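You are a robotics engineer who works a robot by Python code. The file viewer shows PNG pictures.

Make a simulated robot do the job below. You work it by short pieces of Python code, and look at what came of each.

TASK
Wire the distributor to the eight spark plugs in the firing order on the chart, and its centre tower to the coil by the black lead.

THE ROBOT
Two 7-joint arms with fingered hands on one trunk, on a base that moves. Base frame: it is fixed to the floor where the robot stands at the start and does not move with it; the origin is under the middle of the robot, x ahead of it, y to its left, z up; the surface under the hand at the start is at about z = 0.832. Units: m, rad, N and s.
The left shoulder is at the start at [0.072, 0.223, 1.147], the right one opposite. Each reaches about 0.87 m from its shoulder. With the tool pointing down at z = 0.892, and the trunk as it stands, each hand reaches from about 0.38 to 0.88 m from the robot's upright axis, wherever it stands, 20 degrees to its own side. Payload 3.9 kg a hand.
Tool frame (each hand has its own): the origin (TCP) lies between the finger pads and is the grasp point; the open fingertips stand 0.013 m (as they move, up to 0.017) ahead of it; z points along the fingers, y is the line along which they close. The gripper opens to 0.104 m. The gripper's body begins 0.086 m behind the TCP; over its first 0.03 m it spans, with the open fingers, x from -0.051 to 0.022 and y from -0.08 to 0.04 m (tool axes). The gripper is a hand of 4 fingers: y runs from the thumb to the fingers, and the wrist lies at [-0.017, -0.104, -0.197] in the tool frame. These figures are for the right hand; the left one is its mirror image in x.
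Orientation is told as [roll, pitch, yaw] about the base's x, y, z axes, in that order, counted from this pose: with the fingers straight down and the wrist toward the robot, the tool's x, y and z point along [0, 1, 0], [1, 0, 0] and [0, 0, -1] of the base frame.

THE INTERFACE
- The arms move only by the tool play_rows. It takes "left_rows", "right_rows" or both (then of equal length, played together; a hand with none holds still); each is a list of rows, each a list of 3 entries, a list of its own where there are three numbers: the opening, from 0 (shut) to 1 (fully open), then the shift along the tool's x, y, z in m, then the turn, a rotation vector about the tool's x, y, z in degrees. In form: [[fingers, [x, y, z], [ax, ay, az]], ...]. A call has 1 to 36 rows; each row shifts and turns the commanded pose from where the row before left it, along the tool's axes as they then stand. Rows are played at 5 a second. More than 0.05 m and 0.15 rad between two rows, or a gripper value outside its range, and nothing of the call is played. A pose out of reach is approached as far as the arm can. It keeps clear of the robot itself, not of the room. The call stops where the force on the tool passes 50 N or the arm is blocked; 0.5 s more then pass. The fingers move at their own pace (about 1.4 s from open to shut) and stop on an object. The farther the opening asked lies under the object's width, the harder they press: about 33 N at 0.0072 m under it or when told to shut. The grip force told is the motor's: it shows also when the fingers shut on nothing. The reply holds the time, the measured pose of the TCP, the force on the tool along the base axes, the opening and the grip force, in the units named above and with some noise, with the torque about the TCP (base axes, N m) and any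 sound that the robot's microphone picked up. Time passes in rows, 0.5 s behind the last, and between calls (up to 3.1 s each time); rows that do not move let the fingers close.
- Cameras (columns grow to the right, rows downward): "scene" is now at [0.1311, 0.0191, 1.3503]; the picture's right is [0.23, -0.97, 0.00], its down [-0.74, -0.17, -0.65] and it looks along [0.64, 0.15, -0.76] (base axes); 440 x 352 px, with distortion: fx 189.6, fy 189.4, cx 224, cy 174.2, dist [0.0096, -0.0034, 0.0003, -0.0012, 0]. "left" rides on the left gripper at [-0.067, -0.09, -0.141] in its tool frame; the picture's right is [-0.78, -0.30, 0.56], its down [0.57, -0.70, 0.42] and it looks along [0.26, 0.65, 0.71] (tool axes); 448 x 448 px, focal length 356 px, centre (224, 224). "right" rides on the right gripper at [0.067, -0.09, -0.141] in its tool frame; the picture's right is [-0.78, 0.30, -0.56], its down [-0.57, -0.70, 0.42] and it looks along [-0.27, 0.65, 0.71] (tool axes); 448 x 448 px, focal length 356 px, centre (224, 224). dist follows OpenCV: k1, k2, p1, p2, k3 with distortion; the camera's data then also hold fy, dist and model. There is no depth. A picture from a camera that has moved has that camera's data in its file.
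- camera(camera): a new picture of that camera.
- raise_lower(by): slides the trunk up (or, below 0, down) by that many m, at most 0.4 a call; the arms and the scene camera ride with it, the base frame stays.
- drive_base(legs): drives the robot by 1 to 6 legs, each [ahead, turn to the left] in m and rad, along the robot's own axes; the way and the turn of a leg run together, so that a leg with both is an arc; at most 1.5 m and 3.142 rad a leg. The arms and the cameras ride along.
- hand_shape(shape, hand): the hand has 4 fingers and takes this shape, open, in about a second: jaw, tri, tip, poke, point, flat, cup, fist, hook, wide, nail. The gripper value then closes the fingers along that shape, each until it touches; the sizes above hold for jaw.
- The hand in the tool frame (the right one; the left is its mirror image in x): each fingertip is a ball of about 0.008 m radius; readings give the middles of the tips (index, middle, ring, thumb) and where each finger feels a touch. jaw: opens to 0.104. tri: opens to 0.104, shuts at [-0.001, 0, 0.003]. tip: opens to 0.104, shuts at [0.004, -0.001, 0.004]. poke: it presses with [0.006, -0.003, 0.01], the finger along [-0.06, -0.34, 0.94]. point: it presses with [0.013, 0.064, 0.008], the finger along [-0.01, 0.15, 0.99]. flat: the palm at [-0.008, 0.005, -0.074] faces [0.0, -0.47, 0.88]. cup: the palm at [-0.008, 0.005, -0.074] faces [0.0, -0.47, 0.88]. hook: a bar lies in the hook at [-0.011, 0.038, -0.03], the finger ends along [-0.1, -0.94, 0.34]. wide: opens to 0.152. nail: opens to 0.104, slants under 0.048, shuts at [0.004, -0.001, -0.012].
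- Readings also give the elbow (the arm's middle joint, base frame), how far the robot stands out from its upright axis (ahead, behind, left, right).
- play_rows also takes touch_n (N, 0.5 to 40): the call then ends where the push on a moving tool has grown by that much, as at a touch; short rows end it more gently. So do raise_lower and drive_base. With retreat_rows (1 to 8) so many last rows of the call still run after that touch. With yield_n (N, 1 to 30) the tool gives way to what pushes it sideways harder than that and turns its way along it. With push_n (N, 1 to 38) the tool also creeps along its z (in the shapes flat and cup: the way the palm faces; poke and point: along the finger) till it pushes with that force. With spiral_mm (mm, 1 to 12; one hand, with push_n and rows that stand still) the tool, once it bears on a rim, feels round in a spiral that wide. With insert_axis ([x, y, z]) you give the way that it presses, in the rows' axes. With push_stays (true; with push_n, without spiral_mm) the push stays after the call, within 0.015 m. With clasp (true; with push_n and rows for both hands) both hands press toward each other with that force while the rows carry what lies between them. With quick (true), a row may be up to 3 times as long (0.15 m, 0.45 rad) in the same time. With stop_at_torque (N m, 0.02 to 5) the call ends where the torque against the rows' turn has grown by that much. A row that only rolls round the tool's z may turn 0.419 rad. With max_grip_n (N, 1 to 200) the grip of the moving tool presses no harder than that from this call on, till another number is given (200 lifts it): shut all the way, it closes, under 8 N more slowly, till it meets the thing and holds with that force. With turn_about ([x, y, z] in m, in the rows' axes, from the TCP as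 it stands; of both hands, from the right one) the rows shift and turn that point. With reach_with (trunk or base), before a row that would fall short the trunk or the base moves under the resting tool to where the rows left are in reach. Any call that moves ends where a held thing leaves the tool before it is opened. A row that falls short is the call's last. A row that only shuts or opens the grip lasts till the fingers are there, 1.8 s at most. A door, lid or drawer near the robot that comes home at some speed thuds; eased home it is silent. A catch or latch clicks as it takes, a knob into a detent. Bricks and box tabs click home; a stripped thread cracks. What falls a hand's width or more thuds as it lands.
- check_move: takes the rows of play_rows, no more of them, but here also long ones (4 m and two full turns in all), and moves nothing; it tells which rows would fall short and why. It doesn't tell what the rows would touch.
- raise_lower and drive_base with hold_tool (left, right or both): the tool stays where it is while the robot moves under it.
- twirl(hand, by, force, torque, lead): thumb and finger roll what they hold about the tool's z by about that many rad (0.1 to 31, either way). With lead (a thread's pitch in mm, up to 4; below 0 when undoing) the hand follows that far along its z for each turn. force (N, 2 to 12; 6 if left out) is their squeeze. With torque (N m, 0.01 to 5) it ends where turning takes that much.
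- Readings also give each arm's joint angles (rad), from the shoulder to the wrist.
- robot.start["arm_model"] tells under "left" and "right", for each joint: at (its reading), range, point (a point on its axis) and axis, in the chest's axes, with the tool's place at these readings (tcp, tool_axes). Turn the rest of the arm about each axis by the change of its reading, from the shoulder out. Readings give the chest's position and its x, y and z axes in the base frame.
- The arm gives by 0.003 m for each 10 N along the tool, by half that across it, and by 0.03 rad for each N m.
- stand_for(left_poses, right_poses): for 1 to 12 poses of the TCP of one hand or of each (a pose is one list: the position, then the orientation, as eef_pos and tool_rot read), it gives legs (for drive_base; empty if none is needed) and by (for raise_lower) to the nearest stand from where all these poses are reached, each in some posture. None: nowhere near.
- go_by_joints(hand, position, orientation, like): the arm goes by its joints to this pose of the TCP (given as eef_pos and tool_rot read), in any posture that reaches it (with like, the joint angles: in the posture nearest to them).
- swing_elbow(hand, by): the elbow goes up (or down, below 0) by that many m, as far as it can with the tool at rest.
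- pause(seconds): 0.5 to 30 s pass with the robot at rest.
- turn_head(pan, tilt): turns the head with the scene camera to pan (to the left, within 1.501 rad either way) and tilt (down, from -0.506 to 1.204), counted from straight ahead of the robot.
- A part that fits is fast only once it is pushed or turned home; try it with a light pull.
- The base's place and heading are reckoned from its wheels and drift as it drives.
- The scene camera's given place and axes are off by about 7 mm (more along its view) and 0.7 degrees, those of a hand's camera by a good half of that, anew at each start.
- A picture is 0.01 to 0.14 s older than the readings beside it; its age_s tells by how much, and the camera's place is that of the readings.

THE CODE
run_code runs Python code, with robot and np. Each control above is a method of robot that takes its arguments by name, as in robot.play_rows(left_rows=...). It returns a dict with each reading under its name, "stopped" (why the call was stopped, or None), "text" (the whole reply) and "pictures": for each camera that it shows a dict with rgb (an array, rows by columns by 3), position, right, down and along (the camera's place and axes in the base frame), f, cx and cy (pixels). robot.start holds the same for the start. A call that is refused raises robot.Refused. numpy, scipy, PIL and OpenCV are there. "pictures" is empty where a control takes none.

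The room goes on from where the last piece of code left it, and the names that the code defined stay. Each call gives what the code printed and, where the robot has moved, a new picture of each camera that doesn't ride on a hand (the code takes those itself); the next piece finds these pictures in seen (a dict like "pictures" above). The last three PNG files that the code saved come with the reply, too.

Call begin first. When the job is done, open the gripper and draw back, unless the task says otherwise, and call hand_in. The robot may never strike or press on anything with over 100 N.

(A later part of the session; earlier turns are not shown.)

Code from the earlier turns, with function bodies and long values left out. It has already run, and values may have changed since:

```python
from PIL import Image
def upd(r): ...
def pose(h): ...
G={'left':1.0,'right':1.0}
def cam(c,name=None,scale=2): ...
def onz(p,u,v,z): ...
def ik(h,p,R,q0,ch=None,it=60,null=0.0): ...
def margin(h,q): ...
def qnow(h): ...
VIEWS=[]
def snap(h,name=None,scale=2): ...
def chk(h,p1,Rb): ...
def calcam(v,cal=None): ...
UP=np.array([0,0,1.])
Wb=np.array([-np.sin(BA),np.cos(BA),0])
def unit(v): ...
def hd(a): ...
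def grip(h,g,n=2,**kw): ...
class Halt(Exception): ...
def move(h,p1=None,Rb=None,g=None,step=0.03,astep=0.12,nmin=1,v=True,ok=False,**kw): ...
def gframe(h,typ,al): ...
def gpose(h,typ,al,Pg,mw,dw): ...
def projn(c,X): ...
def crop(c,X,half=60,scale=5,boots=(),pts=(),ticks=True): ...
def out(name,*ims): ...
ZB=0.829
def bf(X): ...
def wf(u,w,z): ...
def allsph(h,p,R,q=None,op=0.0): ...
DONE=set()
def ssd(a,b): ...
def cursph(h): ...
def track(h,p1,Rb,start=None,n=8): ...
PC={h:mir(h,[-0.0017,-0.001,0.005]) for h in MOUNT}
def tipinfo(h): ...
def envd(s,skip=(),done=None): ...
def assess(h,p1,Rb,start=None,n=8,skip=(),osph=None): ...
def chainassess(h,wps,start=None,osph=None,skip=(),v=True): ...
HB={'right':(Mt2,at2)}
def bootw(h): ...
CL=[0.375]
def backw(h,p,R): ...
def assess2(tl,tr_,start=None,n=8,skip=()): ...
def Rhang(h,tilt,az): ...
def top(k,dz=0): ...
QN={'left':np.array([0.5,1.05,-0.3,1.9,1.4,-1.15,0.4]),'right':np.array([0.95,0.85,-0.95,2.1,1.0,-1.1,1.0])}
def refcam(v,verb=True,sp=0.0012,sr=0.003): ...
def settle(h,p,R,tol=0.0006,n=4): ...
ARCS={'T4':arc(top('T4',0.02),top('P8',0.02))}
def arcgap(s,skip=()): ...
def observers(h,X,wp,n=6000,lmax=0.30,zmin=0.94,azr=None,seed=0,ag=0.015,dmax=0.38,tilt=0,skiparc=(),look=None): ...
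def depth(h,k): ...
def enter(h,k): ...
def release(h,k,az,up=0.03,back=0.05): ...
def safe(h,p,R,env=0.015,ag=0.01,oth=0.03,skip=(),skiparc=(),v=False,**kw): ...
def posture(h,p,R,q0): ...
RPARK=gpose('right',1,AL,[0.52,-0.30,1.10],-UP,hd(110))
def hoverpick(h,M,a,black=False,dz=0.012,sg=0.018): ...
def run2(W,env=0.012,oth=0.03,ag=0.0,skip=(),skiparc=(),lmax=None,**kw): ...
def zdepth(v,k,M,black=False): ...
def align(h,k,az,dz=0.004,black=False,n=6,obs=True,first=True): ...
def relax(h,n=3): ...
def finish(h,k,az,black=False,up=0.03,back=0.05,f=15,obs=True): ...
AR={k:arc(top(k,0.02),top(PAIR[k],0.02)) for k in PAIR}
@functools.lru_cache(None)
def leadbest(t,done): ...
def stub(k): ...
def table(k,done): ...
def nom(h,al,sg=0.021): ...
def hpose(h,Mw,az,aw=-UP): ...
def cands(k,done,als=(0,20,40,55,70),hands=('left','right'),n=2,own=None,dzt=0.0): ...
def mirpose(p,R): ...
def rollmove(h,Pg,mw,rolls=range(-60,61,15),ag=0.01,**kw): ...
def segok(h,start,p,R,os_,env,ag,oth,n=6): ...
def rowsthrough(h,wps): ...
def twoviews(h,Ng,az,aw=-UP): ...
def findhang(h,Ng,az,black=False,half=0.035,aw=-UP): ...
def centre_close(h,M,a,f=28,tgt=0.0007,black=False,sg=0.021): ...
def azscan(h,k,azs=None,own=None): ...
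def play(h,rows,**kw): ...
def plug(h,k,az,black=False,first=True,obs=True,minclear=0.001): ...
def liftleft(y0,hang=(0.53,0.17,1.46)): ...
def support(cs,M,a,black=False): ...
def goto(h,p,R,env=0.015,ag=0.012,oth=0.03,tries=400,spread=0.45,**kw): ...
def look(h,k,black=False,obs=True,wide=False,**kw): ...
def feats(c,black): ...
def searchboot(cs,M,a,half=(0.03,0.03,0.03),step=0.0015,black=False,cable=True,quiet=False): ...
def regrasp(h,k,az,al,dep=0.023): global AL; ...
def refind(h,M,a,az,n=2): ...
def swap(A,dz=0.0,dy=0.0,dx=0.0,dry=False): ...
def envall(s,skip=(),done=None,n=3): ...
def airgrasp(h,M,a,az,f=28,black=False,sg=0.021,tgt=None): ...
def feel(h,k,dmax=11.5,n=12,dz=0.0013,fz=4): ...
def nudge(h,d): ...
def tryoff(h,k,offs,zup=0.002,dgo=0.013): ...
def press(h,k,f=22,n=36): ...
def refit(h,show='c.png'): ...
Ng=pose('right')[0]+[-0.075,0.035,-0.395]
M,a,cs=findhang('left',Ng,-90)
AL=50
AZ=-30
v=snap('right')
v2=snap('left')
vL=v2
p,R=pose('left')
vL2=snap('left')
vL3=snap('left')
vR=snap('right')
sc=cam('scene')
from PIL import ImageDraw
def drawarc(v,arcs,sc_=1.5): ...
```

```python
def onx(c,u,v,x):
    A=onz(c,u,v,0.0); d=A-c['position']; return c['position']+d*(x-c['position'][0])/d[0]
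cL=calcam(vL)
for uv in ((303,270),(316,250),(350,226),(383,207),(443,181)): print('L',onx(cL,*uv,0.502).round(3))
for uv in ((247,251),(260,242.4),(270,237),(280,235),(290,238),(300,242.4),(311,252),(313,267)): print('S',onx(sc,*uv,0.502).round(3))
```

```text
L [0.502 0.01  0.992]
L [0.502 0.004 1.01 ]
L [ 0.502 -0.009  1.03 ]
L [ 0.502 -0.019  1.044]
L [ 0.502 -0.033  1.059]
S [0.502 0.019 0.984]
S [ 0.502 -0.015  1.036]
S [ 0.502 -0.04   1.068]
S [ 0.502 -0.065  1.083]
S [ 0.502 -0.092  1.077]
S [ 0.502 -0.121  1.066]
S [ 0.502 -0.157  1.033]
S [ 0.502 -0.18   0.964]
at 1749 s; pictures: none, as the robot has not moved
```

```python
def poly(P,step=0.01,r=0.004):
    P=np.array(P,float); s=np.r_[0,np.cumsum(np.linalg.norm(np.diff(P,axis=0),axis=1))]; t=np.arange(0,s[-1],step)
    return np.c_[np.stack([np.interp(t,s,P[:,i]) for i in range(3)],1),np.full(len(t),r)]
AR['T2']=ARCS['T2']=poly([(0.509,0.014,0.961),(0.505,0.011,0.992),(0.502,0.004,1.01),(0.501,-0.011,1.033),(0.5,-0.033,1.059),(0.5,-0.065,1.08),(0.499,-0.095,1.077),(0.498,-0.125,1.064),(0.497,-0.158,1.03),(0.498,-0.18,0.965),(0.499,-0.184,0.93)])
def scan(h,k,azs,als=(55,65),sgs=(0.021,),done=None,arcs=None,dep=0.023,op=0.001,ay=-0.1):
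    keep=dict(HB); A=np.vstack(list((arcs or ARCS).values()))
    for al in als:
      for sg in sgs:
        m,d=gframe(h,1,al); m=unit(m*[1,0,1]+[0,ay,0]); HB[h]=(PC[h]+m*sg,m)
        for az in azs:
            p,R=hpose(h,top(k,-dep),az); q,e=ik(h,p,R,QN[h],it=60,null=0.1); s=allsph(h,p,R,q,op); s2=s.copy(); s2[:,2]+=0.03
            print(h[0],k,al,sg,az,envall(s,(k,),done),'m%.2f%s'%(margin(h,q),'X' if e>0.002 else ''),'arc %.0f %.0f'%(ssd(s,A)*1000,ssd(s2,A)*1000))
    HB.clear(); HB.update(keep)
scan('left','T8',(-20,-30,-40,-50),sgs=(0.023,))
scan('right','T8',(-10,0,10,20,30),sgs=(0.023,))
dn=DONE|{'T8','P2'}; A2=dict(ARCS,T8=AR['T8'])
scan('left','T1',(0,-10,-20,-30,-40),als=(45,60),sgs=(0.023,),done=dn,arcs=A2)
scan('right','T1',(-20,-10,0,10,20),als=(45,60),sgs=(0.023,),done=dn,arcs=A2)
```

```text
l T8 55 0.023 -20 T1:-1(23) C:15(1) T7:17(10) m0.20 arc 20 7
l T8 55 0.023 -30 T1:1(23) C:13(2) T2:16(26) m0.31 arc 15 3
l T8 55 0.023 -40 T1:4(23) T2:9(26) C:11(3) m0.41 arc 8 -1
l T8 55 0.023 -50 T2:5(26) C:9(3) T1:9(22) m0.51 arc 4 -4
l T8 65 0.023 -20 T1:1(22) C:13(2) T7:16(10) m0.16 arc 14 2
l T8 65 0.023 -30 T1:3(22) C:11(3) T2:14(26) m0.24 arc 9 -2
l T8 65 0.023 -40 T1:6(22) C:9(3) T2:10(26) m0.34 arc 5 -6
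l T8 65 0.023 -50 C:7(6) T2:8(26) T1:10(22) m0.44 arc 1 -9
r T8 55 0.023 -10 T1:5(12) T7:8(0) cap:20(20) m0.08 arc 16 14
r T8 55 0.023 0 T1:6(12) T7:6(0) cap:20(20) m0.17 arc 14 12
r T8 55 0.023 10 T7:4(0) T1:7(11) cap:20(20) m0.29 arc 11 10
r T8 55 0.023 20 T7:3(1) T1:8(11) cap:20(20) m0.34 arc 8 8
r T8 55 0.023 30 T7:2(1) T1:10(10) cap:20(20) m0.44 arc 5 6
r T8 65 0.023 -10 T1:7(12) T7:7(0) T2:21(16) m0.04X arc 12 8
r T8 65 0.023 0 T7:5(0) T1:6(12) cap:21(20) m0.10 arc 12 11
r T8 65 0.023 10 T7:3(1) T1:7(11) cap:21(20) m0.20 arc 9 9
r T8 65 0.023 20 T7:2(1) T1:8(11) cap:21(20) m0.25 arc 6 7
r T8 65 0.023 30 T7:1(1) T1:10(10) cap:21(20) m0.23 arc 2 5
l T1 45 0.023 0 T8:2(12) T2:5(0) cap:18(20) m0.11 arc 9 6
l T1 45 0.023 -10 T8:4(11) T2:4(1) cap:18(20) m0.21 arc 9 4
l T1 45 0.023 -20 T2:3(1) T8:6(10) cap:18(20) m0.30 arc 6 2
l T1 45 0.023 -30 T2:2(3) T8:8(10) cap:18(20) m0.40 arc 3 -2
l T1 45 0.023 -40 T2:-2(23) T8:10(10) cap:18(20) m0.48 arc -1 -5
l T1 60 0.023 0 T8:-1(12) T2:4(1) cap:20(20) m0.04 arc 4 4
l T1 60 0.023 -10 T2:2(1) T8:3(11) cap:20(20) m0.14 arc 6 1
l T1 60 0.023 -20 T2:2(1) T8:6(10) cap:20(20) m0.25 arc 2 -2
l T1 60 0.023 -30 T2:-1(4) T8:8(10) cap:20(20) m0.36 arc -2 -7
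l T1 60 0.023 -40 T2:-5(5) T8:10(10) C:19(0) m0.47 arc -6 -10
r T1 45 0.023 -20 T8:4(1) T2:4(11) cap:18(20) m0.04X arc 9 7
r T1 45 0.023 -10 T8:3(1) T2:6(10) cap:18(20) m0.07 arc 6 6
r T1 45 0.023 0 T8:2(3) T2:8(10) cap:18(20) m0.18 arc 3 3
r T1 45 0.023 10 T8:-1(23) T2:11(10) cap:18(20) m0.31 arc 1 -1
r T1 45 0.023 20 T8:-7(23) T2:13(10) cap:18(20) m0.44 arc -2 -5
r T1 60 0.023 -20 T8:2(1) T2:3(11) cap:20(20) m0.04X arc 6 5
r T1 60 0.023 -10 T8:1(1) T2:6(10) cap:20(20) m0.04X arc 3 2
r T1 60 0.023 0 T8:-1(4) T2:8(10) cap:20(20) m0.08 arc 1 -1
r T1 60 0.023 10 T8:-5(5) T2:10(10) C:20(0) m0.19 arc -4 -4
r T1 60 0.023 20 T8:-9(6) T2:13(10) C:18(0) m0.27 arc -7 -9
at 1749 s; pictures: none, as the robot has not moved
```

```python
p,R=pose('right'); safe('right',p+[0,-0.05,0.04],R,env=0.008,ag=0.004,step=0.015)
goto('right',*RPARK); print(qnow('right').round(1))
goto('left',*gpose('left',1,AL,[0.52,0.32,1.08],-UP,hd(-100)))
M,a=hoverpick('left',np.array([0.37,0.468,ZB]),hd(188)); print(M,a)
```

```text
[ 0.3  1.7 -0.3  2.1  2.  -0.7  0.2]
L p [0.3849, 0.4696, 0.9945] rot [-0.001, 0.003, -1.433] F [-1.5, 0.3, 0.5] w 0.0269 0.0 q [-0.33, 1.34, 0.29, 1.77, 2.0, -1.48, -1.43] 
  search [0.002 0.004 0.   ] 2.66
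fit M [0.3727 0.4717 0.8289] a [-0.9882 -0.1534 -0.0006] n [44] rms 0.53 sd [0.0002 0.0002 0.0003 0.0093 0.005 ]
[0.3727 0.4717 0.8289] [-0.9882 -0.1534 -0.0006]
at 1759 s; pictures: scene, c.png
```

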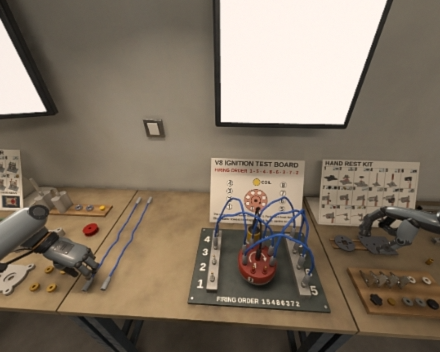

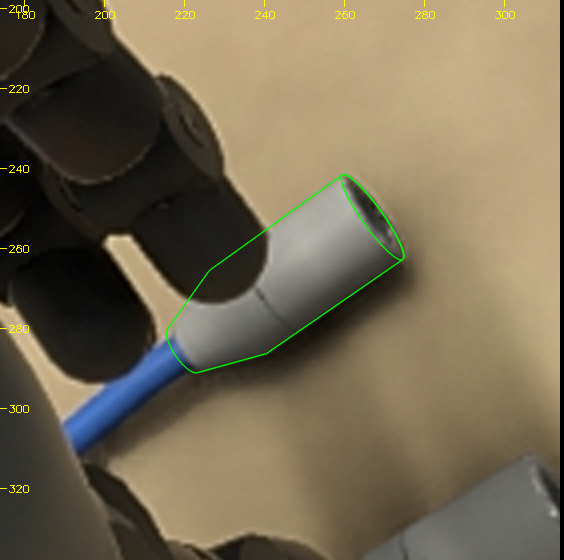

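```python
def pick(h,M,a,sg=0.018,g=0.29):
    p,R=gpose(h,2,0,M-a*sg,a,-UP)
    safe(h,p+UP*0.035,R,env=0.005,g=g); move(h,p+UP*0.02,R,v=False); settle(h,p+UP*0.02,R,tol=0.001)
    r=move(h,p-UP*0.006,R,step=0.002,touch_n=2.5,v=False); z=pose(h)[0][2]; print('  touch at',pose(h)[0]-p)
    if z>p[2]+0.003: raise Halt('touched high')
    grip(h,G[h],4,push_n=4)
    grip(h,0.0,4,max_grip_n=14,push_n=4); tipinfo(h)
    pl,Rl=pose(h); move(h,pl+UP*0.03,Rl,step=0.006,v=False); grip(h,0.0,3,max_grip_n=20); tipinfo(h)
    m,d=gframe(h,2,0); HB[h]=(PC[h]+m*sg,m)
    v=snap(h); M,a=bootw(h); out('c.png',crop(calcam(v),M-a*0.015,50,4,[(M,a)]))
pick('left',M-Wb*0.001,a,g=0.28)
```

```text
settle left 0 [-0.0006 -0.0007  0.0009]
  ! ['touch@13']
  touch at [-0.0019 -0.0003 -0.0016]
  tips [-0.0082, 0.0122, 0.0044] [0.0116, 0.0109, 0.0039] [0.0003, -0.0169, 0.0043] touch [[-0.0078, 0.006, 0.0024], [0.0107, 0.0065, 0.0041], None, [-0.0011, -0.0147, 0.0078]] w 0.0089 13.9
  tips [-0.0082, 0.0122, 0.0044] [0.0116, 0.0109, 0.0039] [-0.0002, -0.0157, 0.0023] touch [[-0.0078, 0.0069, 0.003], [0.0106, 0.0059, 0.0034], None, [-0.0001, -0.0104, 0.0042]] w 0.0076 19.6
at 1769 s; pictures: scene, c.png
```

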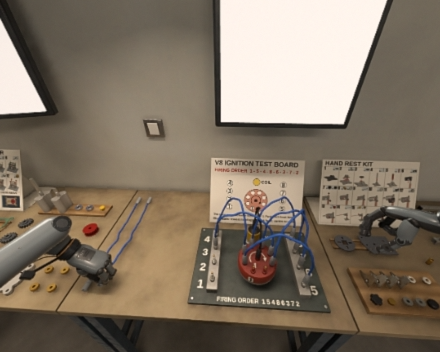

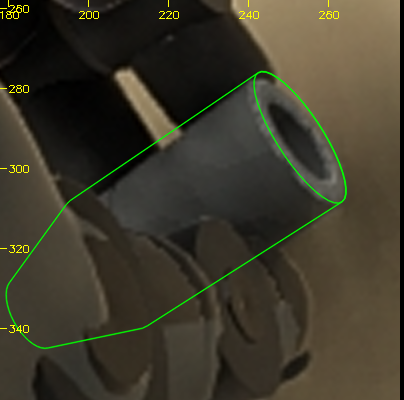

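```python
Ng=liftleft(0.47,hang=(0.515,0.215,1.515)); print(Ng)
M,a,cs=findhang('right',Ng,85); print(M,a,support(cs,M,a)); print(qnow('right').round(1),arcgap(cursph('right'))); tipinfo('left')
```

```text
Traceback (most recent call last):
  File "code217", line 1, in <module>
    Ng=liftleft(0.47,hang=(0.515,0.215,1.515)); print(Ng)
  File "code116", line 5, in liftleft
    rollmove('left',wf(0.05,w0-0.01,1.14),UP*1.2+hd(188))
    ~~~~~~~~^^^^^^^^^^^^^^^^^^^^^^^^^^^^^^^^^^^^^^^^^^^^^
  File "code98", line 11, in rollmove
    raise Halt('no roll')
Halt: no roll
at 1772 s; pictures: scene
```

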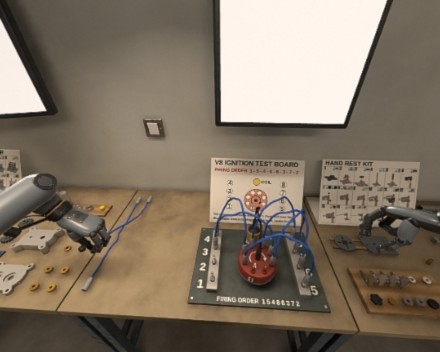

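```python
def liftrest(hang=(0.515,0.215,1.515)):
    w0=bf(np.array([0.362,0.411,0.86]))[1]
    rollmove('left',wf(0.05,w0-0.01,1.14),UP*1.2+hd(188))
    rollmove('left',wf(0.11,min(w0-0.03,0.38),1.31),UP)
    rollmove('left',wf(0.06,0.27,hang[2]-0.02),UP)
    rollmove('left',hang,UP); tipinfo('left')
    return backw('left',*pose('left'))-UP*(CL[0]+0.02)
Ng=liftrest(); print(Ng)
M,a,cs=findhang('right',Ng,85); print(M,a,support(cs,M,a)); print(qnow('right').round(1),arcgap(cursph('right'))); tipinfo('left')
```

```text
roll 60 [ 0.6  1.   0.1  0.7  2.5 -1.9 -0.6]
  roll 15 [ 0.4  1.2  0.2  1.3  2.5 -1.3  0.5]
  roll 0 [ 0.6  1.4  0.1  1.7  2.4 -1.   1. ]
  roll 0 [ 0.5  1.4  0.3  1.9  2.4 -0.9  1.1]
  tips [-0.0078, 0.0104, 0.0041] [0.0116, 0.0109, 0.0039] [0.0012, -0.0159, 0.0027] touch [[-0.0081, 0.0066, 0.0027], [0.0111, 0.0058, 0.0035], None, [0.0005, -0.0109, 0.0036]] w 0.0083 20.2
[0.5166 0.2149 1.0937]
  search [-0.009 -0.007  0.001] 2.83
fit M [0.5087 0.2086 1.0724] a [-0.006  -0.0133 -0.9999] n [50, 50] rms 0.58 sd [0.0001 0.0001 0.0002 0.0043 0.0044]
[0.5087 0.2086 1.0724] [-0.006  -0.0133 -0.9999] 82.86040022731788
[ 0.8  0.5 -1.   2.1  0.3 -1.3  1.9] 0.042
  tips [-0.0078, 0.0104, 0.0041] [0.0109, 0.0107, 0.0041] [-0.0006, -0.0169, 0.0026] touch [[-0.0077, 0.0063, 0.0035], [0.0113, 0.0064, 0.0042], None, [-0.0004, -0.0117, 0.0042]] w 0.0083 20.1
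at 1801 s; pictures: scene, c.png
```

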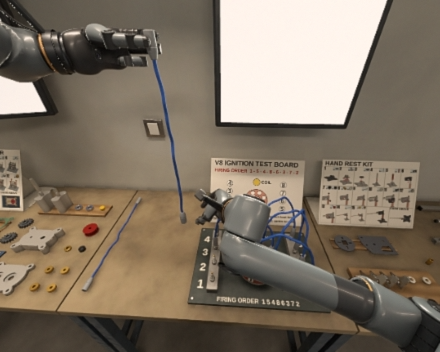

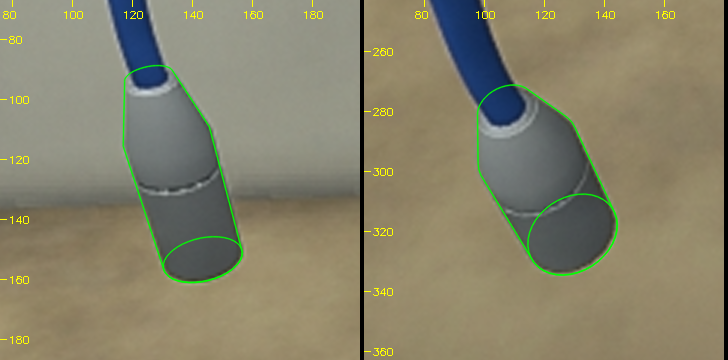

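```python
airgrasp('right',M,a,85,sg=0.0195,tgt=0.0005); tipinfo('left')
```

```text
err d -0.6 m 0.0 y -2.5
  tips [0.0079, 0.0124, 0.0041] [-0.0112, 0.0101, 0.0044] [-0.0009, -0.0129, 0.0024] touch [[0.0067, 0.0085, 0.0012], [-0.0071, 0.0077, 0.0086], None, [-0.001, -0.0083, 0.0025]] w 0.0073 28.2
  inhand M [-0.0153 -0.0024  0.0187] a [-0.6688 -0.0289  0.7428] alpha 48.0 s 0.0193 off [-0.0007 -0.0008 -0.0007]
  tips [-0.0078, 0.0104, 0.0041] [0.011, 0.0114, 0.0038] [-0.0006, -0.0169, 0.0026] touch [[-0.0085, 0.0063, 0.0034], [0.0113, 0.0051, 0.0037], None, [0.0001, -0.0111, 0.0039]] w 0.0083 19.7
at 1810 s; pictures: scene, c.png
```

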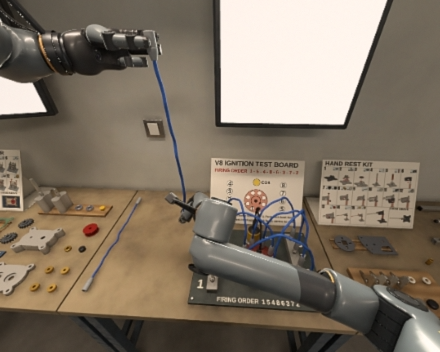

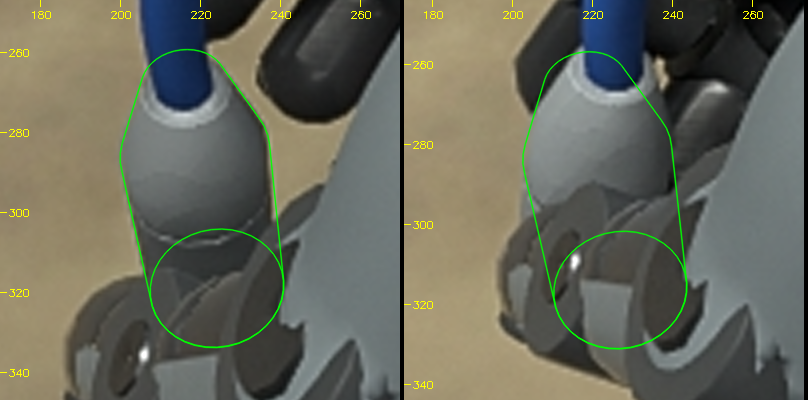

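```python
refit('right',show='d.png')
swap('left',dz=0.04,dy=0.035)
move('left',[0.52,0.40,1.16],pose('left')[1],v=False)
posture('left',*gpose('left',1,AL,[0.53,0.42,1.14],-UP,hd(-100)),[0.16,1.28,0.2,1.78,1.76,-1.35,0.02])
Ng=pose('right')[0]+[-0.075,0.035,-0.395]
M,a,cs=findhang('left',Ng,-90); sc=support(cs,M,a); print(M,a,sc); tipinfo('right')
if sc<70: M,a=refind('left',M,a,-90,n=1); print(M,a)
```

```text
refit right alpha 59 ay -0.17 s 0.0203 off [0.001  0.0007 0.0007] sup 30
  tips [0.0079, 0.0124, 0.0041] [-0.0114, 0.0085, 0.0046] [0.0001, -0.0125, 0.001] touch [[0.0061, 0.0091, 0.0021], [-0.0069, 0.0062, 0.0094], None, [-0.0009, -0.0084, 0.0017]] w 0.0063 28.4
[-0.1  1.3  0.4  2.1  2.3 -1.3 -2.1] [ 1.9  0.6 -1.4  1.7  0.2 -1.2  0.1]
L p [0.5315, 0.4224, 1.1445] rot [-0.699, 0.0, -0.172] F [0.4, 0.5, 0.0] w 0.0757 0.1 q [0.12, 1.19, 0.3, 1.63, 1.87, -1.37, 0.12] 
  search [-0.007  0.011  0.003] 2.49
fit M [0.5154 0.2125 1.0682] a [-0.1797  0.0736 -0.981 ] n [49, 25] rms 0.60 sd [0.0002 0.0002 0.0002 0.0106 0.0145]
[0.5154 0.2125 1.0682] [-0.1797  0.0736 -0.981 ] 59.59592163404932
  tips [0.0077, 0.0126, 0.0038] [-0.0114, 0.0085, 0.0046] [-0.0006, -0.0133, 0.002] touch [[0.0062, 0.01, 0.0022], [-0.0064, 0.005, 0.0085], None, [-0.0003, -0.0086, 0.0039]] w 0.0061 27.8
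fit M [0.5113 0.2164 1.0714] a [-0.1145  0.0246 -0.9931] n [50, 49] rms 0.68 sd [0.0001 0.0001 0.0002 0.0045 0.0048]
  support 74
[0.5113 0.2164 1.0714] [-0.1145  0.0246 -0.9931]
at 1847 s; pictures: scene, e.png, c.png, d.png
```

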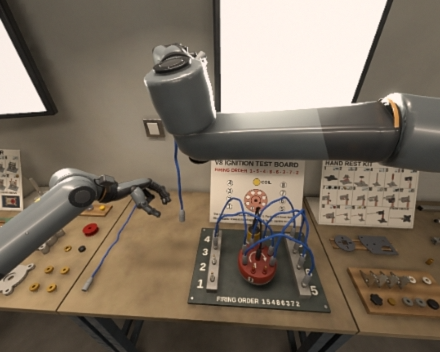

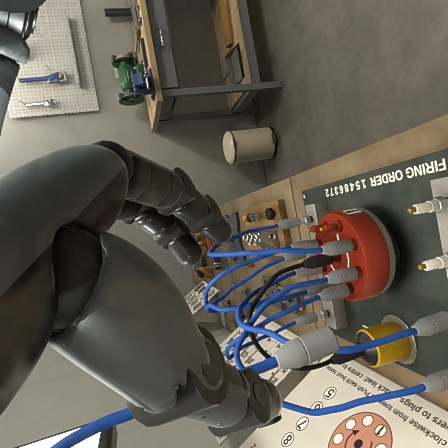

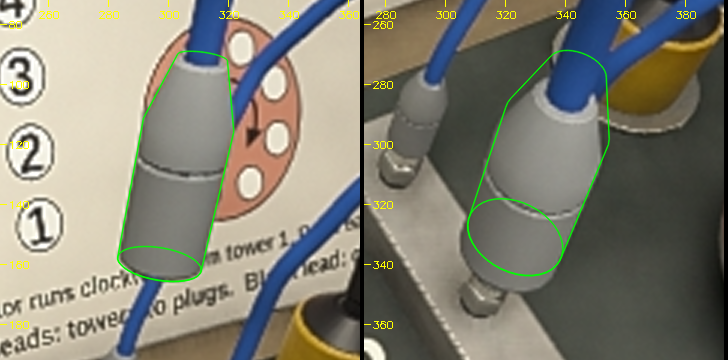

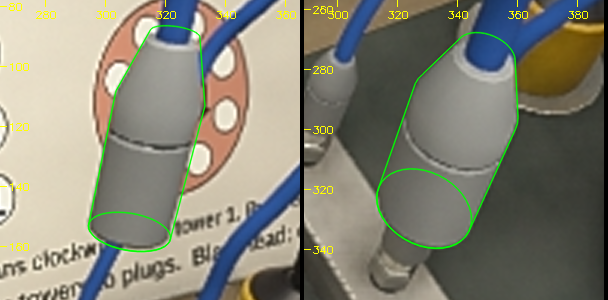

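```python
AL=48; airgrasp('left',M,a,-90,sg=0.0215); AL=50; tipinfo('right')
azscan('right','P2',range(20,91,10))
AZ=50
wp=hpose('right',top('P2',0.016),AZ)
O=observers('left',top('P2',0.006),wp,12000,tilt=25,lmax=0.26,azr=(100,200),dmax=0.36,ag=0.012,look=(-130,-50))
```

```text
err d 0.9 m -0.8 y 4.6
  err d 0.1 m 0.1 y 1.4
  tips [-0.0083, 0.013, 0.0042] [0.0117, 0.0117, 0.0038] [0.0001, -0.0138, 0.0018] touch [[-0.006, 0.0081, 0.0038], [0.0089, 0.007, 0.0052], None, [0.0008, -0.0081, 0.0035]] w 0.0084 27.8
  inhand M [ 0.0174 -0.0016  0.022 ] a [ 0.6808 -0.0805  0.728 ] alpha 46.9 s 0.0232 off [-0.      0.0013  0.0002]
  tips [0.008, 0.0122, 0.0039] [-0.0114, 0.0085, 0.0046] [-0.0001, -0.0133, 0.0024] touch [[0.0066, 0.0091, 0.0027], [-0.0069, 0.0056, 0.0092], None, [0.0002, -0.0078, 0.0033]] w 0.0055 27.8
right P2 20: e8 a40 m0.1 | 30: e12 a37 m0.2 | 40: e18 a35 m0.4 | 50: e21 a33 m0.5 | 60: e18 a25 m0.6 | 70: e11 a13 m0.7 | 80: e3 a6 m0.7 | 90: e-1 a1 m0.8
  0 az -149 tilt 21 [0.581 0.218 0.953] look -95 down 32 dist 0.30 [324. 299.]
  1 az -128 tilt 21 [0.588 0.244 0.952] look -84 down 31 dist 0.30 [388. 310.]
  2 az -125 tilt 24 [0.551 0.23  0.94 ] look -73 down 28 dist 0.29 [343. 296.]
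  3 az -102 tilt 19 [0.532 0.258 0.956] look -60 down 34 dist 0.30 [388. 317.]
at 1856 s; pictures: scene, c.png
```

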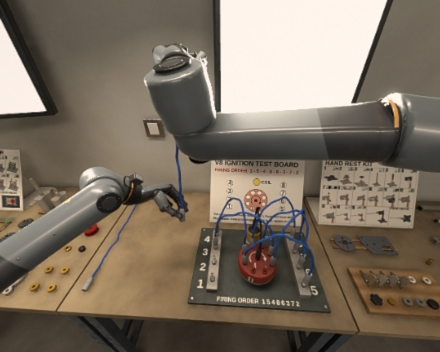

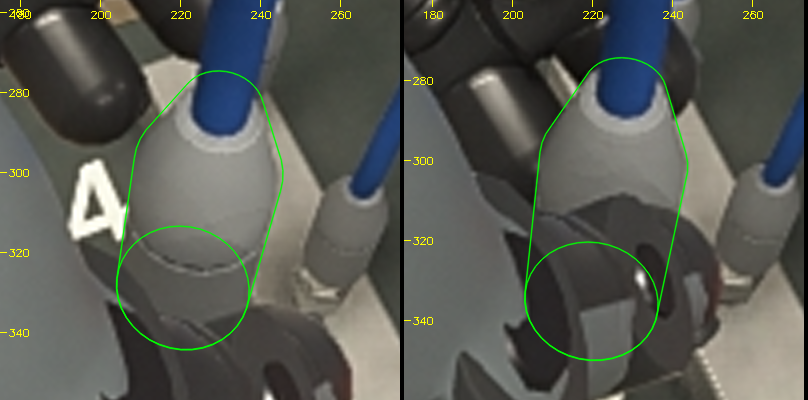

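```python
o=O[1]
pl,Rl=pose('left')
W=[(hpose('left',[0.53,0.24,1.10],-95),(np.array([0.57,0.06,1.34]),Rhang('right',40,120))),
   (hpose('left',[0.55,0.28,1.08],-105),hpose('right',[0.52,0.08,1.15],80)),
   (hpose('left',[0.575,0.28,1.0],-120),hpose('right',[0.495,0.11,1.01],55)),
   ((o[1],o[2]),wp)]
s=None
for w in W:
    o_,s=assess2(*w,s,skip=('P2',)); print(o_,[arcgap(allsph(h,*s[h])) for h in s])
```

```text
{'l': (0.0, 0.29, (0.16, 'P3'), [-0.0, 1.1, 0.1, 2.2, 1.5, -1.0, 0.6]), 'r': (0.0, 0.33, (0.253, 'monitor'), [2.0, 0.6, -1.3, 1.7, 1.2, -1.7, 0.7]), 'oth': 0.143, 'len': 0.346} [0.141, 0.216]
{'l': (0.0, 0.37, (0.189, 'chart'), [0.2, 1.0, 0.1, 1.9, 1.7, -1.2, 0.2]), 'r': (0.0, 0.22, (0.18, 'T3'), [1.4, 0.9, -1.4, 2.3, 0.5, -1.3, 2.2]), 'oth': 0.171, 'len': 0.25} [0.161, 0.07]
{'l': (0.0, 0.65, (0.141, 'chart'), [0.4, 0.9, -0.1, 1.5, 1.8, -1.4, -0.2]), 'r': (0.0, 0.22, (0.068, 'T2'), [0.8, 0.3, -1.3, 1.9, -0.2, -1.8, 2.2]), 'oth': 0.16, 'len': 0.209} [0.135, 0.046]
{'l': (0.0, 0.59, (0.1, 'P3'), [0.4, 0.6, 0.0, 1.2, 1.9, -1.4, -0.7]), 'r': (0.0, 0.25, (0.033, 'P3'), [0.3, -0.0, -1.1, 1.6, -0.7, -1.5, 2.0]), 'oth': 0.119, 'len': 0.182} [0.101, 0.034]
at 1856 s; pictures: none, as the robot has not moved
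```

```python
run2(W,step=0.015,lmax=0.39,env=0.008,ag=0.003,skip=('P2',))
upd(robot.pause(seconds=0.6)); tipinfo('right'); tipinfo('left'); print(qnow('right').round(1))
M,a=look('right','P2',wide=True)
out('e.png',VIEWS[-2]['rgb'],VIEWS[-1]['rgb'])
```

```text
tips [0.008, 0.0122, 0.0039] [-0.0108, 0.008, 0.0034] [-0.0005, -0.0137, 0.0033] touch [[0.0061, 0.0081, 0.0021], [-0.0072, 0.0051, 0.0093], None, [-0.0003, -0.0088, 0.003]] w 0.0054 28.2
  tips [-0.0075, 0.0121, 0.0045] [0.0116, 0.0111, 0.0028] [0.0001, -0.0138, 0.0018] touch [[-0.0062, 0.0082, 0.0037], [0.0092, 0.007, 0.0053], None, [-0.0008, -0.0081, 0.0031]] w 0.0084 28.2
[ 0.9  0.2 -1.5  1.7 -0.1 -1.7  2.5]
  rel post [ 1.1  3.9 17.9] tilt [2.7 9.6] alpha 68 sup 51
at 1868 s; pictures: scene, c.png, e.png
```

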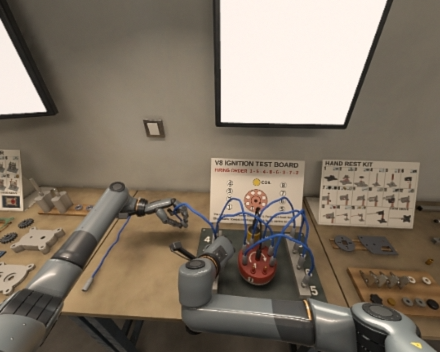

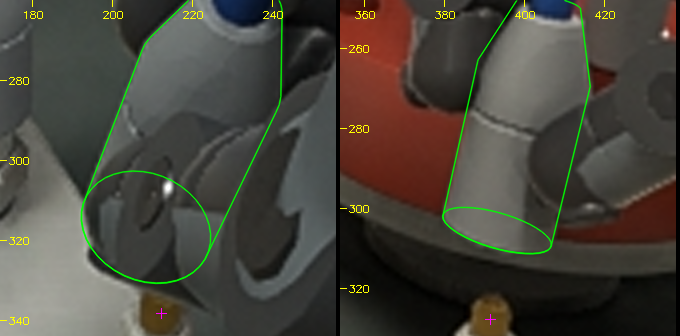

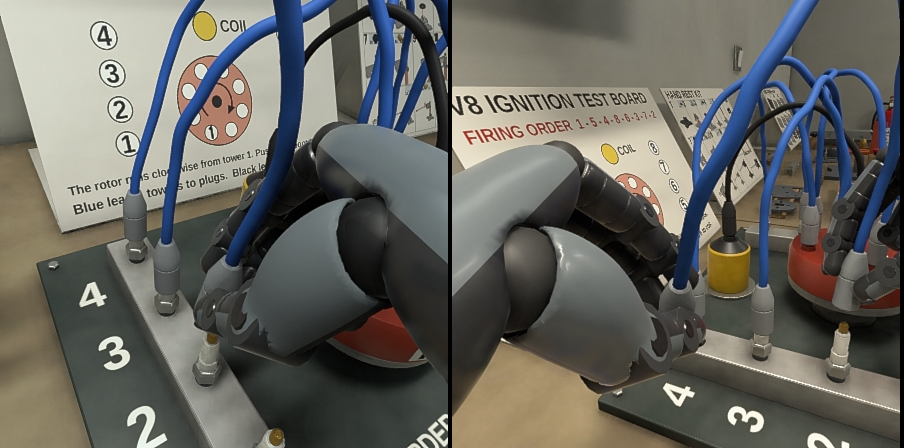

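```python
azscan('right','P2',range(30,71,10)); print(chk('right',*hpose('right',top('P2',-0.03),AZ))[:60])
sn=plug('right','P2',AZ); tipinfo('right')
```

```text
right P2 30: e16 a36 m0.1 | 40: e20 a34 m0.2 | 50: e24 a31 m0.4 | 60: e19 a28 m0.5 | 70: e16 a26 m0.6
every row is in reach
right fingertips at the last pose, as 
  seat clearance (0.024154961876520383, 'P1') arc 0.033 oth 0.130
  rel post [-0.2 -0.3  4.7] tilt [ 1.8 -0.7] alpha 69 sup 58
  entered, depth 10.1 xy [-0.9  0.9] [-1.2, 0.8, 0.5]
  ! ['touch@23']
  pressed, depth 17.8 [-1.4, 2.1, 3.4] 0.0052
  relaxed [-1.1 -0.9  4. ]
  ! ['heard: snap', 'touch@21']
  pressed, depth 23.0 [-2.7, -0.9, 3.8] 0.0061
snap True
  seen depth 21.8
  tips [0.008, 0.0137, 0.0033] [-0.0111, 0.0091, 0.0049] [0.0005, -0.0105, 0.0023] touch [[0.0053, 0.0103, 0.003], [-0.0068, 0.0066, 0.0095], None, [-0.0017, -0.0056, 0.003]] w 0.0061 29.6
at 1888 s; pictures: scene, c.png, d.png
```

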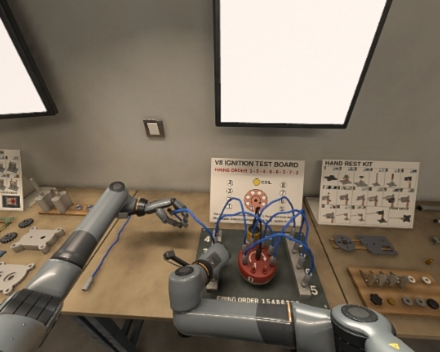

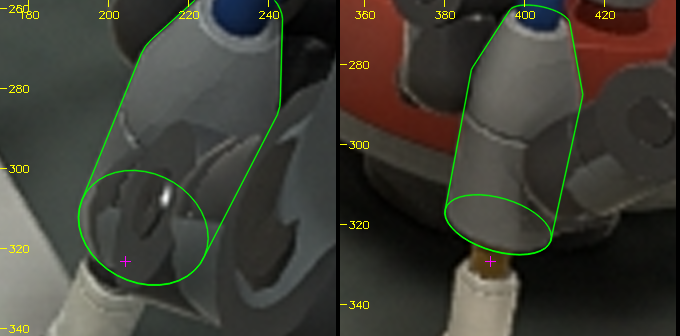

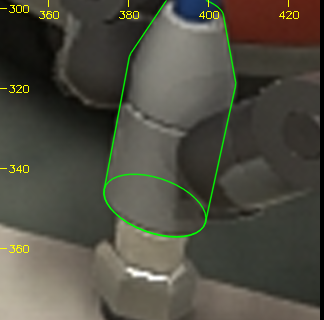

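```python
finish('right','P2',AZ,up=0.03,back=0)
p,R=pose('right'); safe('right',p+[-0.05,-0.015,0.03],R,env=0.006,ag=0.004,step=0.012,skip=('P2',))
refit('left'); tipinfo('left')
AZ=-40
wp=hpose('left',top('T8',0.016),AZ)
O=observers('right',top('T8',0.006),wp,30000,tilt=28,azr=(100,170),dmax=0.38,ag=0.012,look=(62,92),seed=3)
```

```text
relaxed [-0.5 -0.1  4. ]
  ! ['touch@11']
  pressed, depth 23.2 [-1.7, -0.4, 3.1] 0.0061
  relaxed [-2.4 -0.6  3.2]
  tips [0.0088, 0.0214, 0.0038] [-0.0107, 0.0221, 0.0044] [0.001, -0.0218, 0.0028] touch None w 0.027 0.2
  seen depth 22.0
  refit left alpha 69 ay -0.28 s 0.0207 off [ 0.0004 -0.0002 -0.0002] sup 19
  tips [-0.0075, 0.0121, 0.0045] [0.0106, 0.0111, 0.0036] [-0.0002, -0.0138, 0.0033] touch [[-0.006, 0.0082, 0.0034], [0.0087, 0.0068, 0.0057], None, [0.0003, -0.0084, 0.0031]] w 0.0076 27.8
  0 az 119 tilt 27 [ 0.499 -0.233  0.943] look 70 down 17 dist 0.32 [ 63. 204.]
  1 az 129 tilt 21 [ 0.529 -0.216  0.946] look 81 down 22 dist 0.31 [ 68. 201.]
  2 az 147 tilt 26 [ 0.545 -0.222  0.949] look 91 down 18 dist 0.33 [113. 201.]
at 1903 s; pictures: scene, d.png, c.png
```

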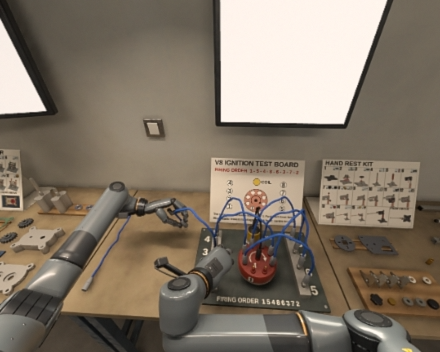

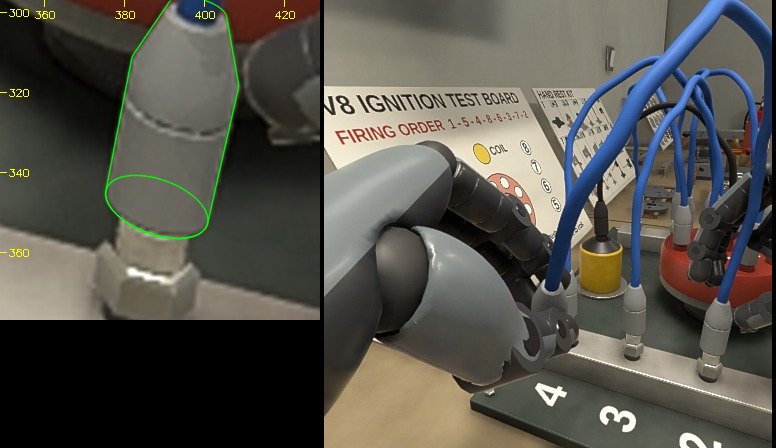

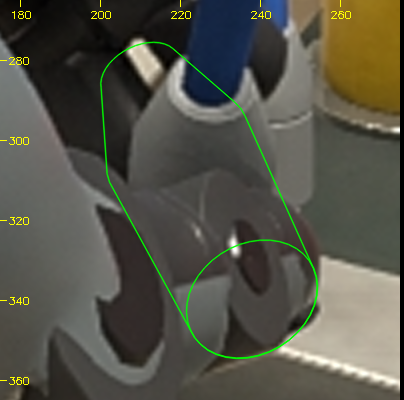

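```python
HB['left']=(np.array([0.0160,-0.0016,0.0215]),unit(np.array([0.66,-0.08,0.745])))
o=O[1]
goto('right',*gpose('right',1,AL,[0.46,-0.12,1.03],-UP,hd(70)),env=0.015,ag=0.012,g=0.3); print(qnow('right').round(1))
goto('right',*gpose('right',1,AL,[0.50,-0.27,1.0],-UP,hd(110)),env=0.015,ag=0.012); print(qnow('right').round(1))
goto('right',o[1],o[2],env=0.012,ag=0.008); print(qnow('right').round(1))
wp=hpose('left',top('T8',0.016),AZ)
WL=[hpose('left',[0.52,0.26,1.0],-105),hpose('left',[0.44,0.20,0.99],-80),hpose('left',[0.41,0.10,0.98],-60),hpose('left',[0.43,0.0,0.98],-45),hpose('left',top('T8',0.025)+hd(180)*0.025,AZ),wp]
_=chainassess('left',WL,skip=('T8',))
```

```text
Traceback (most recent call last):
  File "code226", line 3, in <module>
    goto('right',*gpose('right',1,AL,[0.46,-0.12,1.03],-UP,hd(70)),env=0.015,ag=0.012,g=0.3); print(qnow('right').round(1))
    ~~~~^^^^^^^^^^^^^^^^^^^^^^^^^^^^^^^^^^^^^^^^^^^^^^^^^^^^^^^^^^^^^^^^^^^^^^^^^^^^^^^^^^^^
  File "code124", line 21, in goto
    raise Halt('no path for %s (%d) %s'%(h,nchk,t[:200]))
Halt: no path for right (0)
at 1903 s; pictures: none, as the robot has not moved
```

```python
print(pose('right')[0],qnow('right').round(2),envd(cursph('right')),arcgap(cursph('right')))
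p,R=pose('right')
WR=[(p+[-0.03,0,0.0],R),gpose('right',1,AL,[0.43,-0.03,0.98],-UP,hd(50)),gpose('right',1,AL,[0.44,-0.14,0.97],-UP,hd(65)),gpose('right',1,AL,[0.45,-0.24,0.97],-UP,hd(100)),gpose('right',1,AL,[0.50,-0.28,0.98],-UP,hd(120)),(o[1],o[2])]
s=None
for w in WR:
    A=assess('right',*w,start=s); tr_=track('right',*w,s); s=(w[0],w[1],tr_[-1][2]); print(A,min(arcgap(allsph('right',a_,b_,q_,0.004)) for a_,b_,q_,e_ in tr_))
```

```text
[0.4625 0.107  0.9695] [ 0.82  0.19 -1.51  1.77 -0.14 -1.95  2.38] (0.031523078820134436, 'P2') 0.049
{'err': 0.0001, 'mg': 0.08, 'env': (0.036, 'P2'), 'oth': 0.127, 'q': array([ 0.07, -0.12, -1.15,  1.67, -0.98, -1.62,  1.82])} 0.055
{'err': 0.0, 'mg': 0.25, 'env': (0.047, 'T2'), 'oth': 0.145, 'q': array([-0.31,  0.21, -0.87,  2.26, -0.71, -1.22,  1.72])} 0.04
{'err': 0.0, 'mg': 0.09, 'env': (0.033, 'P5'), 'oth': 0.292, 'q': array([-0.4 ,  0.62, -0.47,  2.43, -0.05, -0.91,  1.44])} 0.018
{'err': 0.0, 'mg': 0.08, 'env': (0.024, 'P5'), 'oth': 0.391, 'q': array([ 0.  ,  1.66, -0.49,  2.2 ,  2.01, -0.28,  0.16])} 0.016
{'err': 0.0, 'mg': 0.37, 'env': (0.05, 'P5'), 'oth': 0.457, 'q': array([ 0.14,  1.12, -0.18,  1.74,  1.93, -1.13, -0.17])} 0.049
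{'err': 0.0, 'mg': 0.77, 'env': (0.023, 'P6'), 'oth': 0.425, 'q': array([ 0.18,  0.72, -0.07,  1.57,  1.86, -1.24, -0.59])} 0.022
at 1903 s; pictures: none, as the robot has not moved
```

```python
for i,w in enumerate(WR):
    safe('right',*w,env=0.01,ag=0.006,step=0.02,g=0.3); print(i,qnow('right').round(1))
wp=hpose('left',top('T8',0.016),AZ)
WL=[hpose('left',[0.52,0.26,1.0],-105),hpose('left',[0.45,0.20,0.99],-80),hpose('left',[0.42,0.10,0.98],-60),hpose('left',[0.43,0.0,0.98],-45),hpose('left',top('T8',0.025)+hd(180)*0.025,AZ),wp]
_=chainassess('left',WL,skip=('T8',))
```

```text
0 [ 0.8  0.2 -1.5  1.8 -0.2 -2.   2.4]
1 [ 0.5  0.9 -1.4  2.4 -0.3 -1.6  2.6]
2 [ 0.4  1.5 -1.3  2.4 -0.4 -0.8  2.7]
3 [-0.1  1.5 -0.5  1.9 -0.7  0.4  2.6]
4 [ 0.3  1.3 -0.7  1.4 -0.7  1.   2.4]
5 [ 0.3  1.  -0.7  1.2 -0.6  1.   2. ]
    [0.52  0.262 1.027] {'err': 0.0, 'mg': 0.55, 'env': (0.103, 'P3'), 'oth': 0.426, 'q': array([-0.02,  0.88,  0.07,  1.96,  1.58, -1.09,  0.15])}
    [0.449 0.202 1.017] {'err': 0.0, 'mg': 0.05, 'env': (0.1, 'P2'), 'oth': 0.392, 'q': array([-0.44,  0.68, -0.06,  2.47,  0.69, -0.85,  0.84])}
    [0.418 0.102 1.007] {'err': 0.006, 'mg': 0.04, 'env': (0.081, 'P2'), 'oth': 0.308, 'q': array([-0.42,  0.54, -0.67,  2.47, -0.44, -0.98,  1.61])}
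    [0.428 0.001 1.007] {'err': 0.0, 'mg': 0.07, 'env': (0.056, 'T2'), 'oth': 0.212, 'q': array([-0.3 ,  0.1 , -0.97,  2.16, -0.95, -1.26,  1.81])}
    [ 0.465 -0.051  0.993] {'err': 0.0, 'mg': 0.36, 'env': (0.036, 'T2'), 'oth': 0.145, 'q': array([-0.1 , -0.04, -0.99,  1.89, -0.98, -1.37,  1.97])}
    [ 0.49  -0.051  0.984] {'err': 0.0, 'mg': 0.36, 'env': (0.016, 'T2'), 'oth': 0.132, 'q': array([-0.02, -0.03, -0.95,  1.83, -0.91, -1.36,  2.  ])}
at 1912 s; pictures: scene
```

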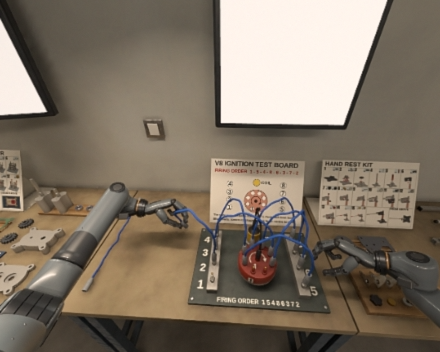

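```python
ARCS['tmp']=poly([top('P2',0.02),top('P2',0.2)],r=0.006)
best=[]
for x1,az1,x2,az2,az3 in [(x1,az1,x2,az2,az3) for x1 in (0.46,) for az1 in (-100,-115) for x2 in (0.43,0.445) for az2 in (-85,-100) for az3 in (-55,-75)]:
    WL=[hpose('left',[0.52,0.26,0.98],-115),hpose('left',[x1,0.20,0.96],az1),hpose('left',[x2,0.11,0.96],az2),hpose('left',[0.44,0.01,0.965],az3),hpose('left',top('T8',0.025)+hd(180)*0.025,AZ),wp]
    s=None; mg=9; ga=1; ev=1; er=0
    for w in WL[:-1]:
        tr_=track('left',*w,s,5); s=(w[0],w[1],tr_[-1][2])
        for a_,b_,q_,e_ in tr_:
            sp_=allsph('left',a_,b_,q_,0.001); mg=min(mg,margin('left',q_)); ga=min(ga,arcgap(sp_)); ev=min(ev,envd(sp_)[0]); er=max(er,e_)
    print(x1,az1,x2,az2,az3,'mg %.2f arc %.3f env %.3f err %.4f'%(mg,ga,ev,er)); best.append((min(mg,0.2)+min(ga,0.015)*10+min(ev,0.015)*10,WL))
WL=max(best,key=lambda t:t[0])[1]
```

```text
0.46 -100 0.43 -85 -55 mg 0.06 arc 0.016 env 0.032 err 0.0000
0.46 -100 0.43 -85 -75 mg 0.06 arc 0.015 env 0.029 err 0.0000
0.46 -100 0.43 -100 -55 mg 0.09 arc 0.016 env 0.032 err 0.0000
0.46 -100 0.43 -100 -75 mg 0.10 arc 0.015 env 0.029 err 0.0000
0.46 -100 0.445 -85 -55 mg 0.10 arc 0.016 env 0.032 err 0.0000
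0.46 -100 0.445 -85 -75 mg 0.10 arc 0.015 env 0.029 err 0.0000
0.46 -100 0.445 -100 -55 mg 0.11 arc 0.016 env 0.032 err 0.0000
0.46 -100 0.445 -100 -75 mg 0.12 arc 0.015 env 0.029 err 0.0000
0.46 -115 0.43 -85 -55 mg 0.06 arc 0.016 env 0.032 err 0.0000
0.46 -115 0.43 -85 -75 mg 0.06 arc 0.015 env 0.029 err 0.0000
0.46 -115 0.43 -100 -55 mg 0.09 arc 0.016 env 0.032 err 0.0000
0.46 -115 0.43 -100 -75 mg 0.10 arc 0.015 env 0.029 err 0.0000
0.46 -115 0.445 -85 -55 mg 0.10 arc 0.016 env 0.032 err 0.0000
0.46 -115 0.445 -85 -75 mg 0.10 arc 0.015 env 0.029 err 0.0000
0.46 -115 0.445 -100 -55 mg 0.11 arc 0.016 env 0.032 err 0.0000
0.46 -115 0.445 -100 -75 mg 0.12 arc 0.015 env 0.029 err 0.0000
at 1912 s; pictures: none, as the robot has not moved
```

```python
for i,w in enumerate(WL[:-1]):
    safe('left',*w,env=0.008,ag=0.002,step=0.014,astep=0.08,skip=('T8',)); print(i,qnow('left').round(1))
ARCS.pop('tmp')
safe('left',*wp,env=0.006,ag=-0.006,step=0.006,skip=('T8',))
upd(robot.pause(seconds=0.6)); tipinfo('left')
M,a=look('left','T8',wide=True)
out('e.png',VIEWS[-2]['rgb'],VIEWS[-1]['rgb'])
```

```text
0 [ 0.1  0.9 -0.   1.8  1.7 -1.2 -0.1]
1 [-0.1  0.9 -0.   2.1  1.6 -1.   0. ]
2 [-0.2  0.8 -0.3  2.4  0.9 -0.8  0.6]
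3 [-0.3  0.2 -0.7  2.3 -0.2 -1.   1.1]
4 [ 0.   0.1 -1.   1.9 -0.9 -1.5  2.1]
  tips [-0.0083, 0.0118, 0.0044] [0.011, 0.0103, 0.0042] [-0.0001, -0.0133, 0.0017] touch [[-0.0048, 0.0078, 0.0031], [0.0076, 0.0081, 0.0065], None, [0.0005, -0.0082, 0.0028]] w 0.0071 27.9
  rel post [-0.6 -1.3 15.4] tilt [ 0.8 -1.6] alpha 50 sup 46
at 1924 s; pictures: scene, c.png, e.png
```

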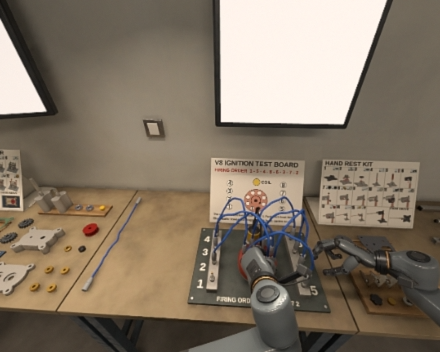

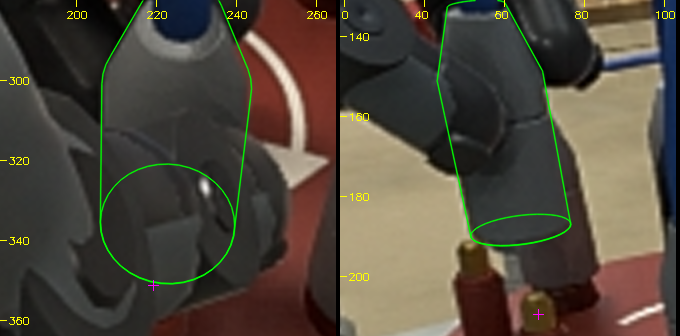

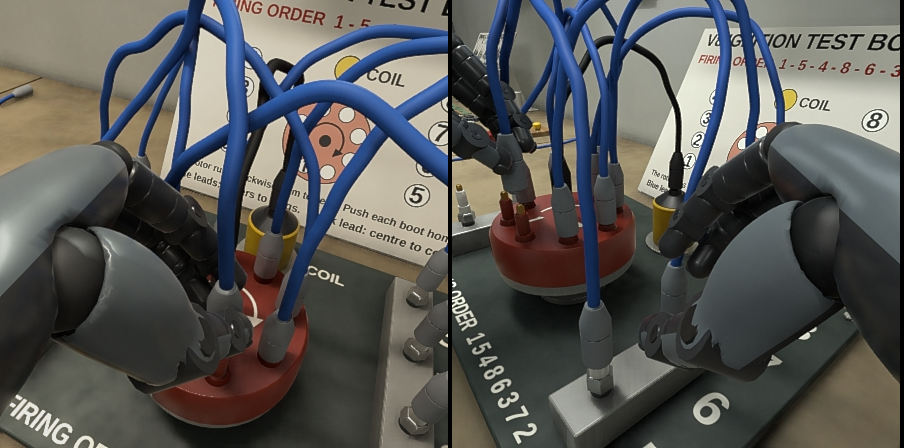

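```python
for az in (-35,-40,-45,-50):
    p,R=hpose('left',top('T8',-0.026),az); print(az,envall(allsph('left',p,R,None,0.001),('T8',)),arcgap(allsph('left',p,R,None,0.001)))
AZ=-45
ok=align('left','T8',AZ); print(ok)
if ok:
    ok=enter('left','T8'); print(ok)
    if ok:
        p,R=pose('left'); r=move('left',p-UP*0.004,R,step=0.001,touch_n=4,v=False); print('depth',depth('left','T8'),r['left_force'])
tipinfo('left')
out('d.png',crop(refcam(snap('right'),False),top('T8',0.005),42,7))
```

```text
-35 T1:-0(23) C:12(3) T2:12(25) 0.012
-40 T1:2(23) T2:9(26) C:11(3) 0.009
-45 T1:5(24) T2:6(26) C:9(3) 0.006
-50 T2:4(26) T1:7(24) C:8(3) 0.004
  rel post [ 0.2 -0.5  5.7] tilt [-0.3  0.2] alpha 50 sup 51
True
  entered, depth 8.6 xy [ 0.1 -0.8] [-0.3, 0.7, -0.5]
True
depth 12.132671842681297 [-0.3, -0.2, 4.2]
  tips [-0.0083, 0.0118, 0.0044] [0.011, 0.0103, 0.0042] [-0.0001, -0.0133, 0.0017] touch [[-0.0057, 0.008, 0.0034], [0.0084, 0.0082, 0.0065], None, [0.0001, -0.0081, 0.0042]] w 0.0072 27.4
at 1930 s; pictures: scene, c.png, d.png
```

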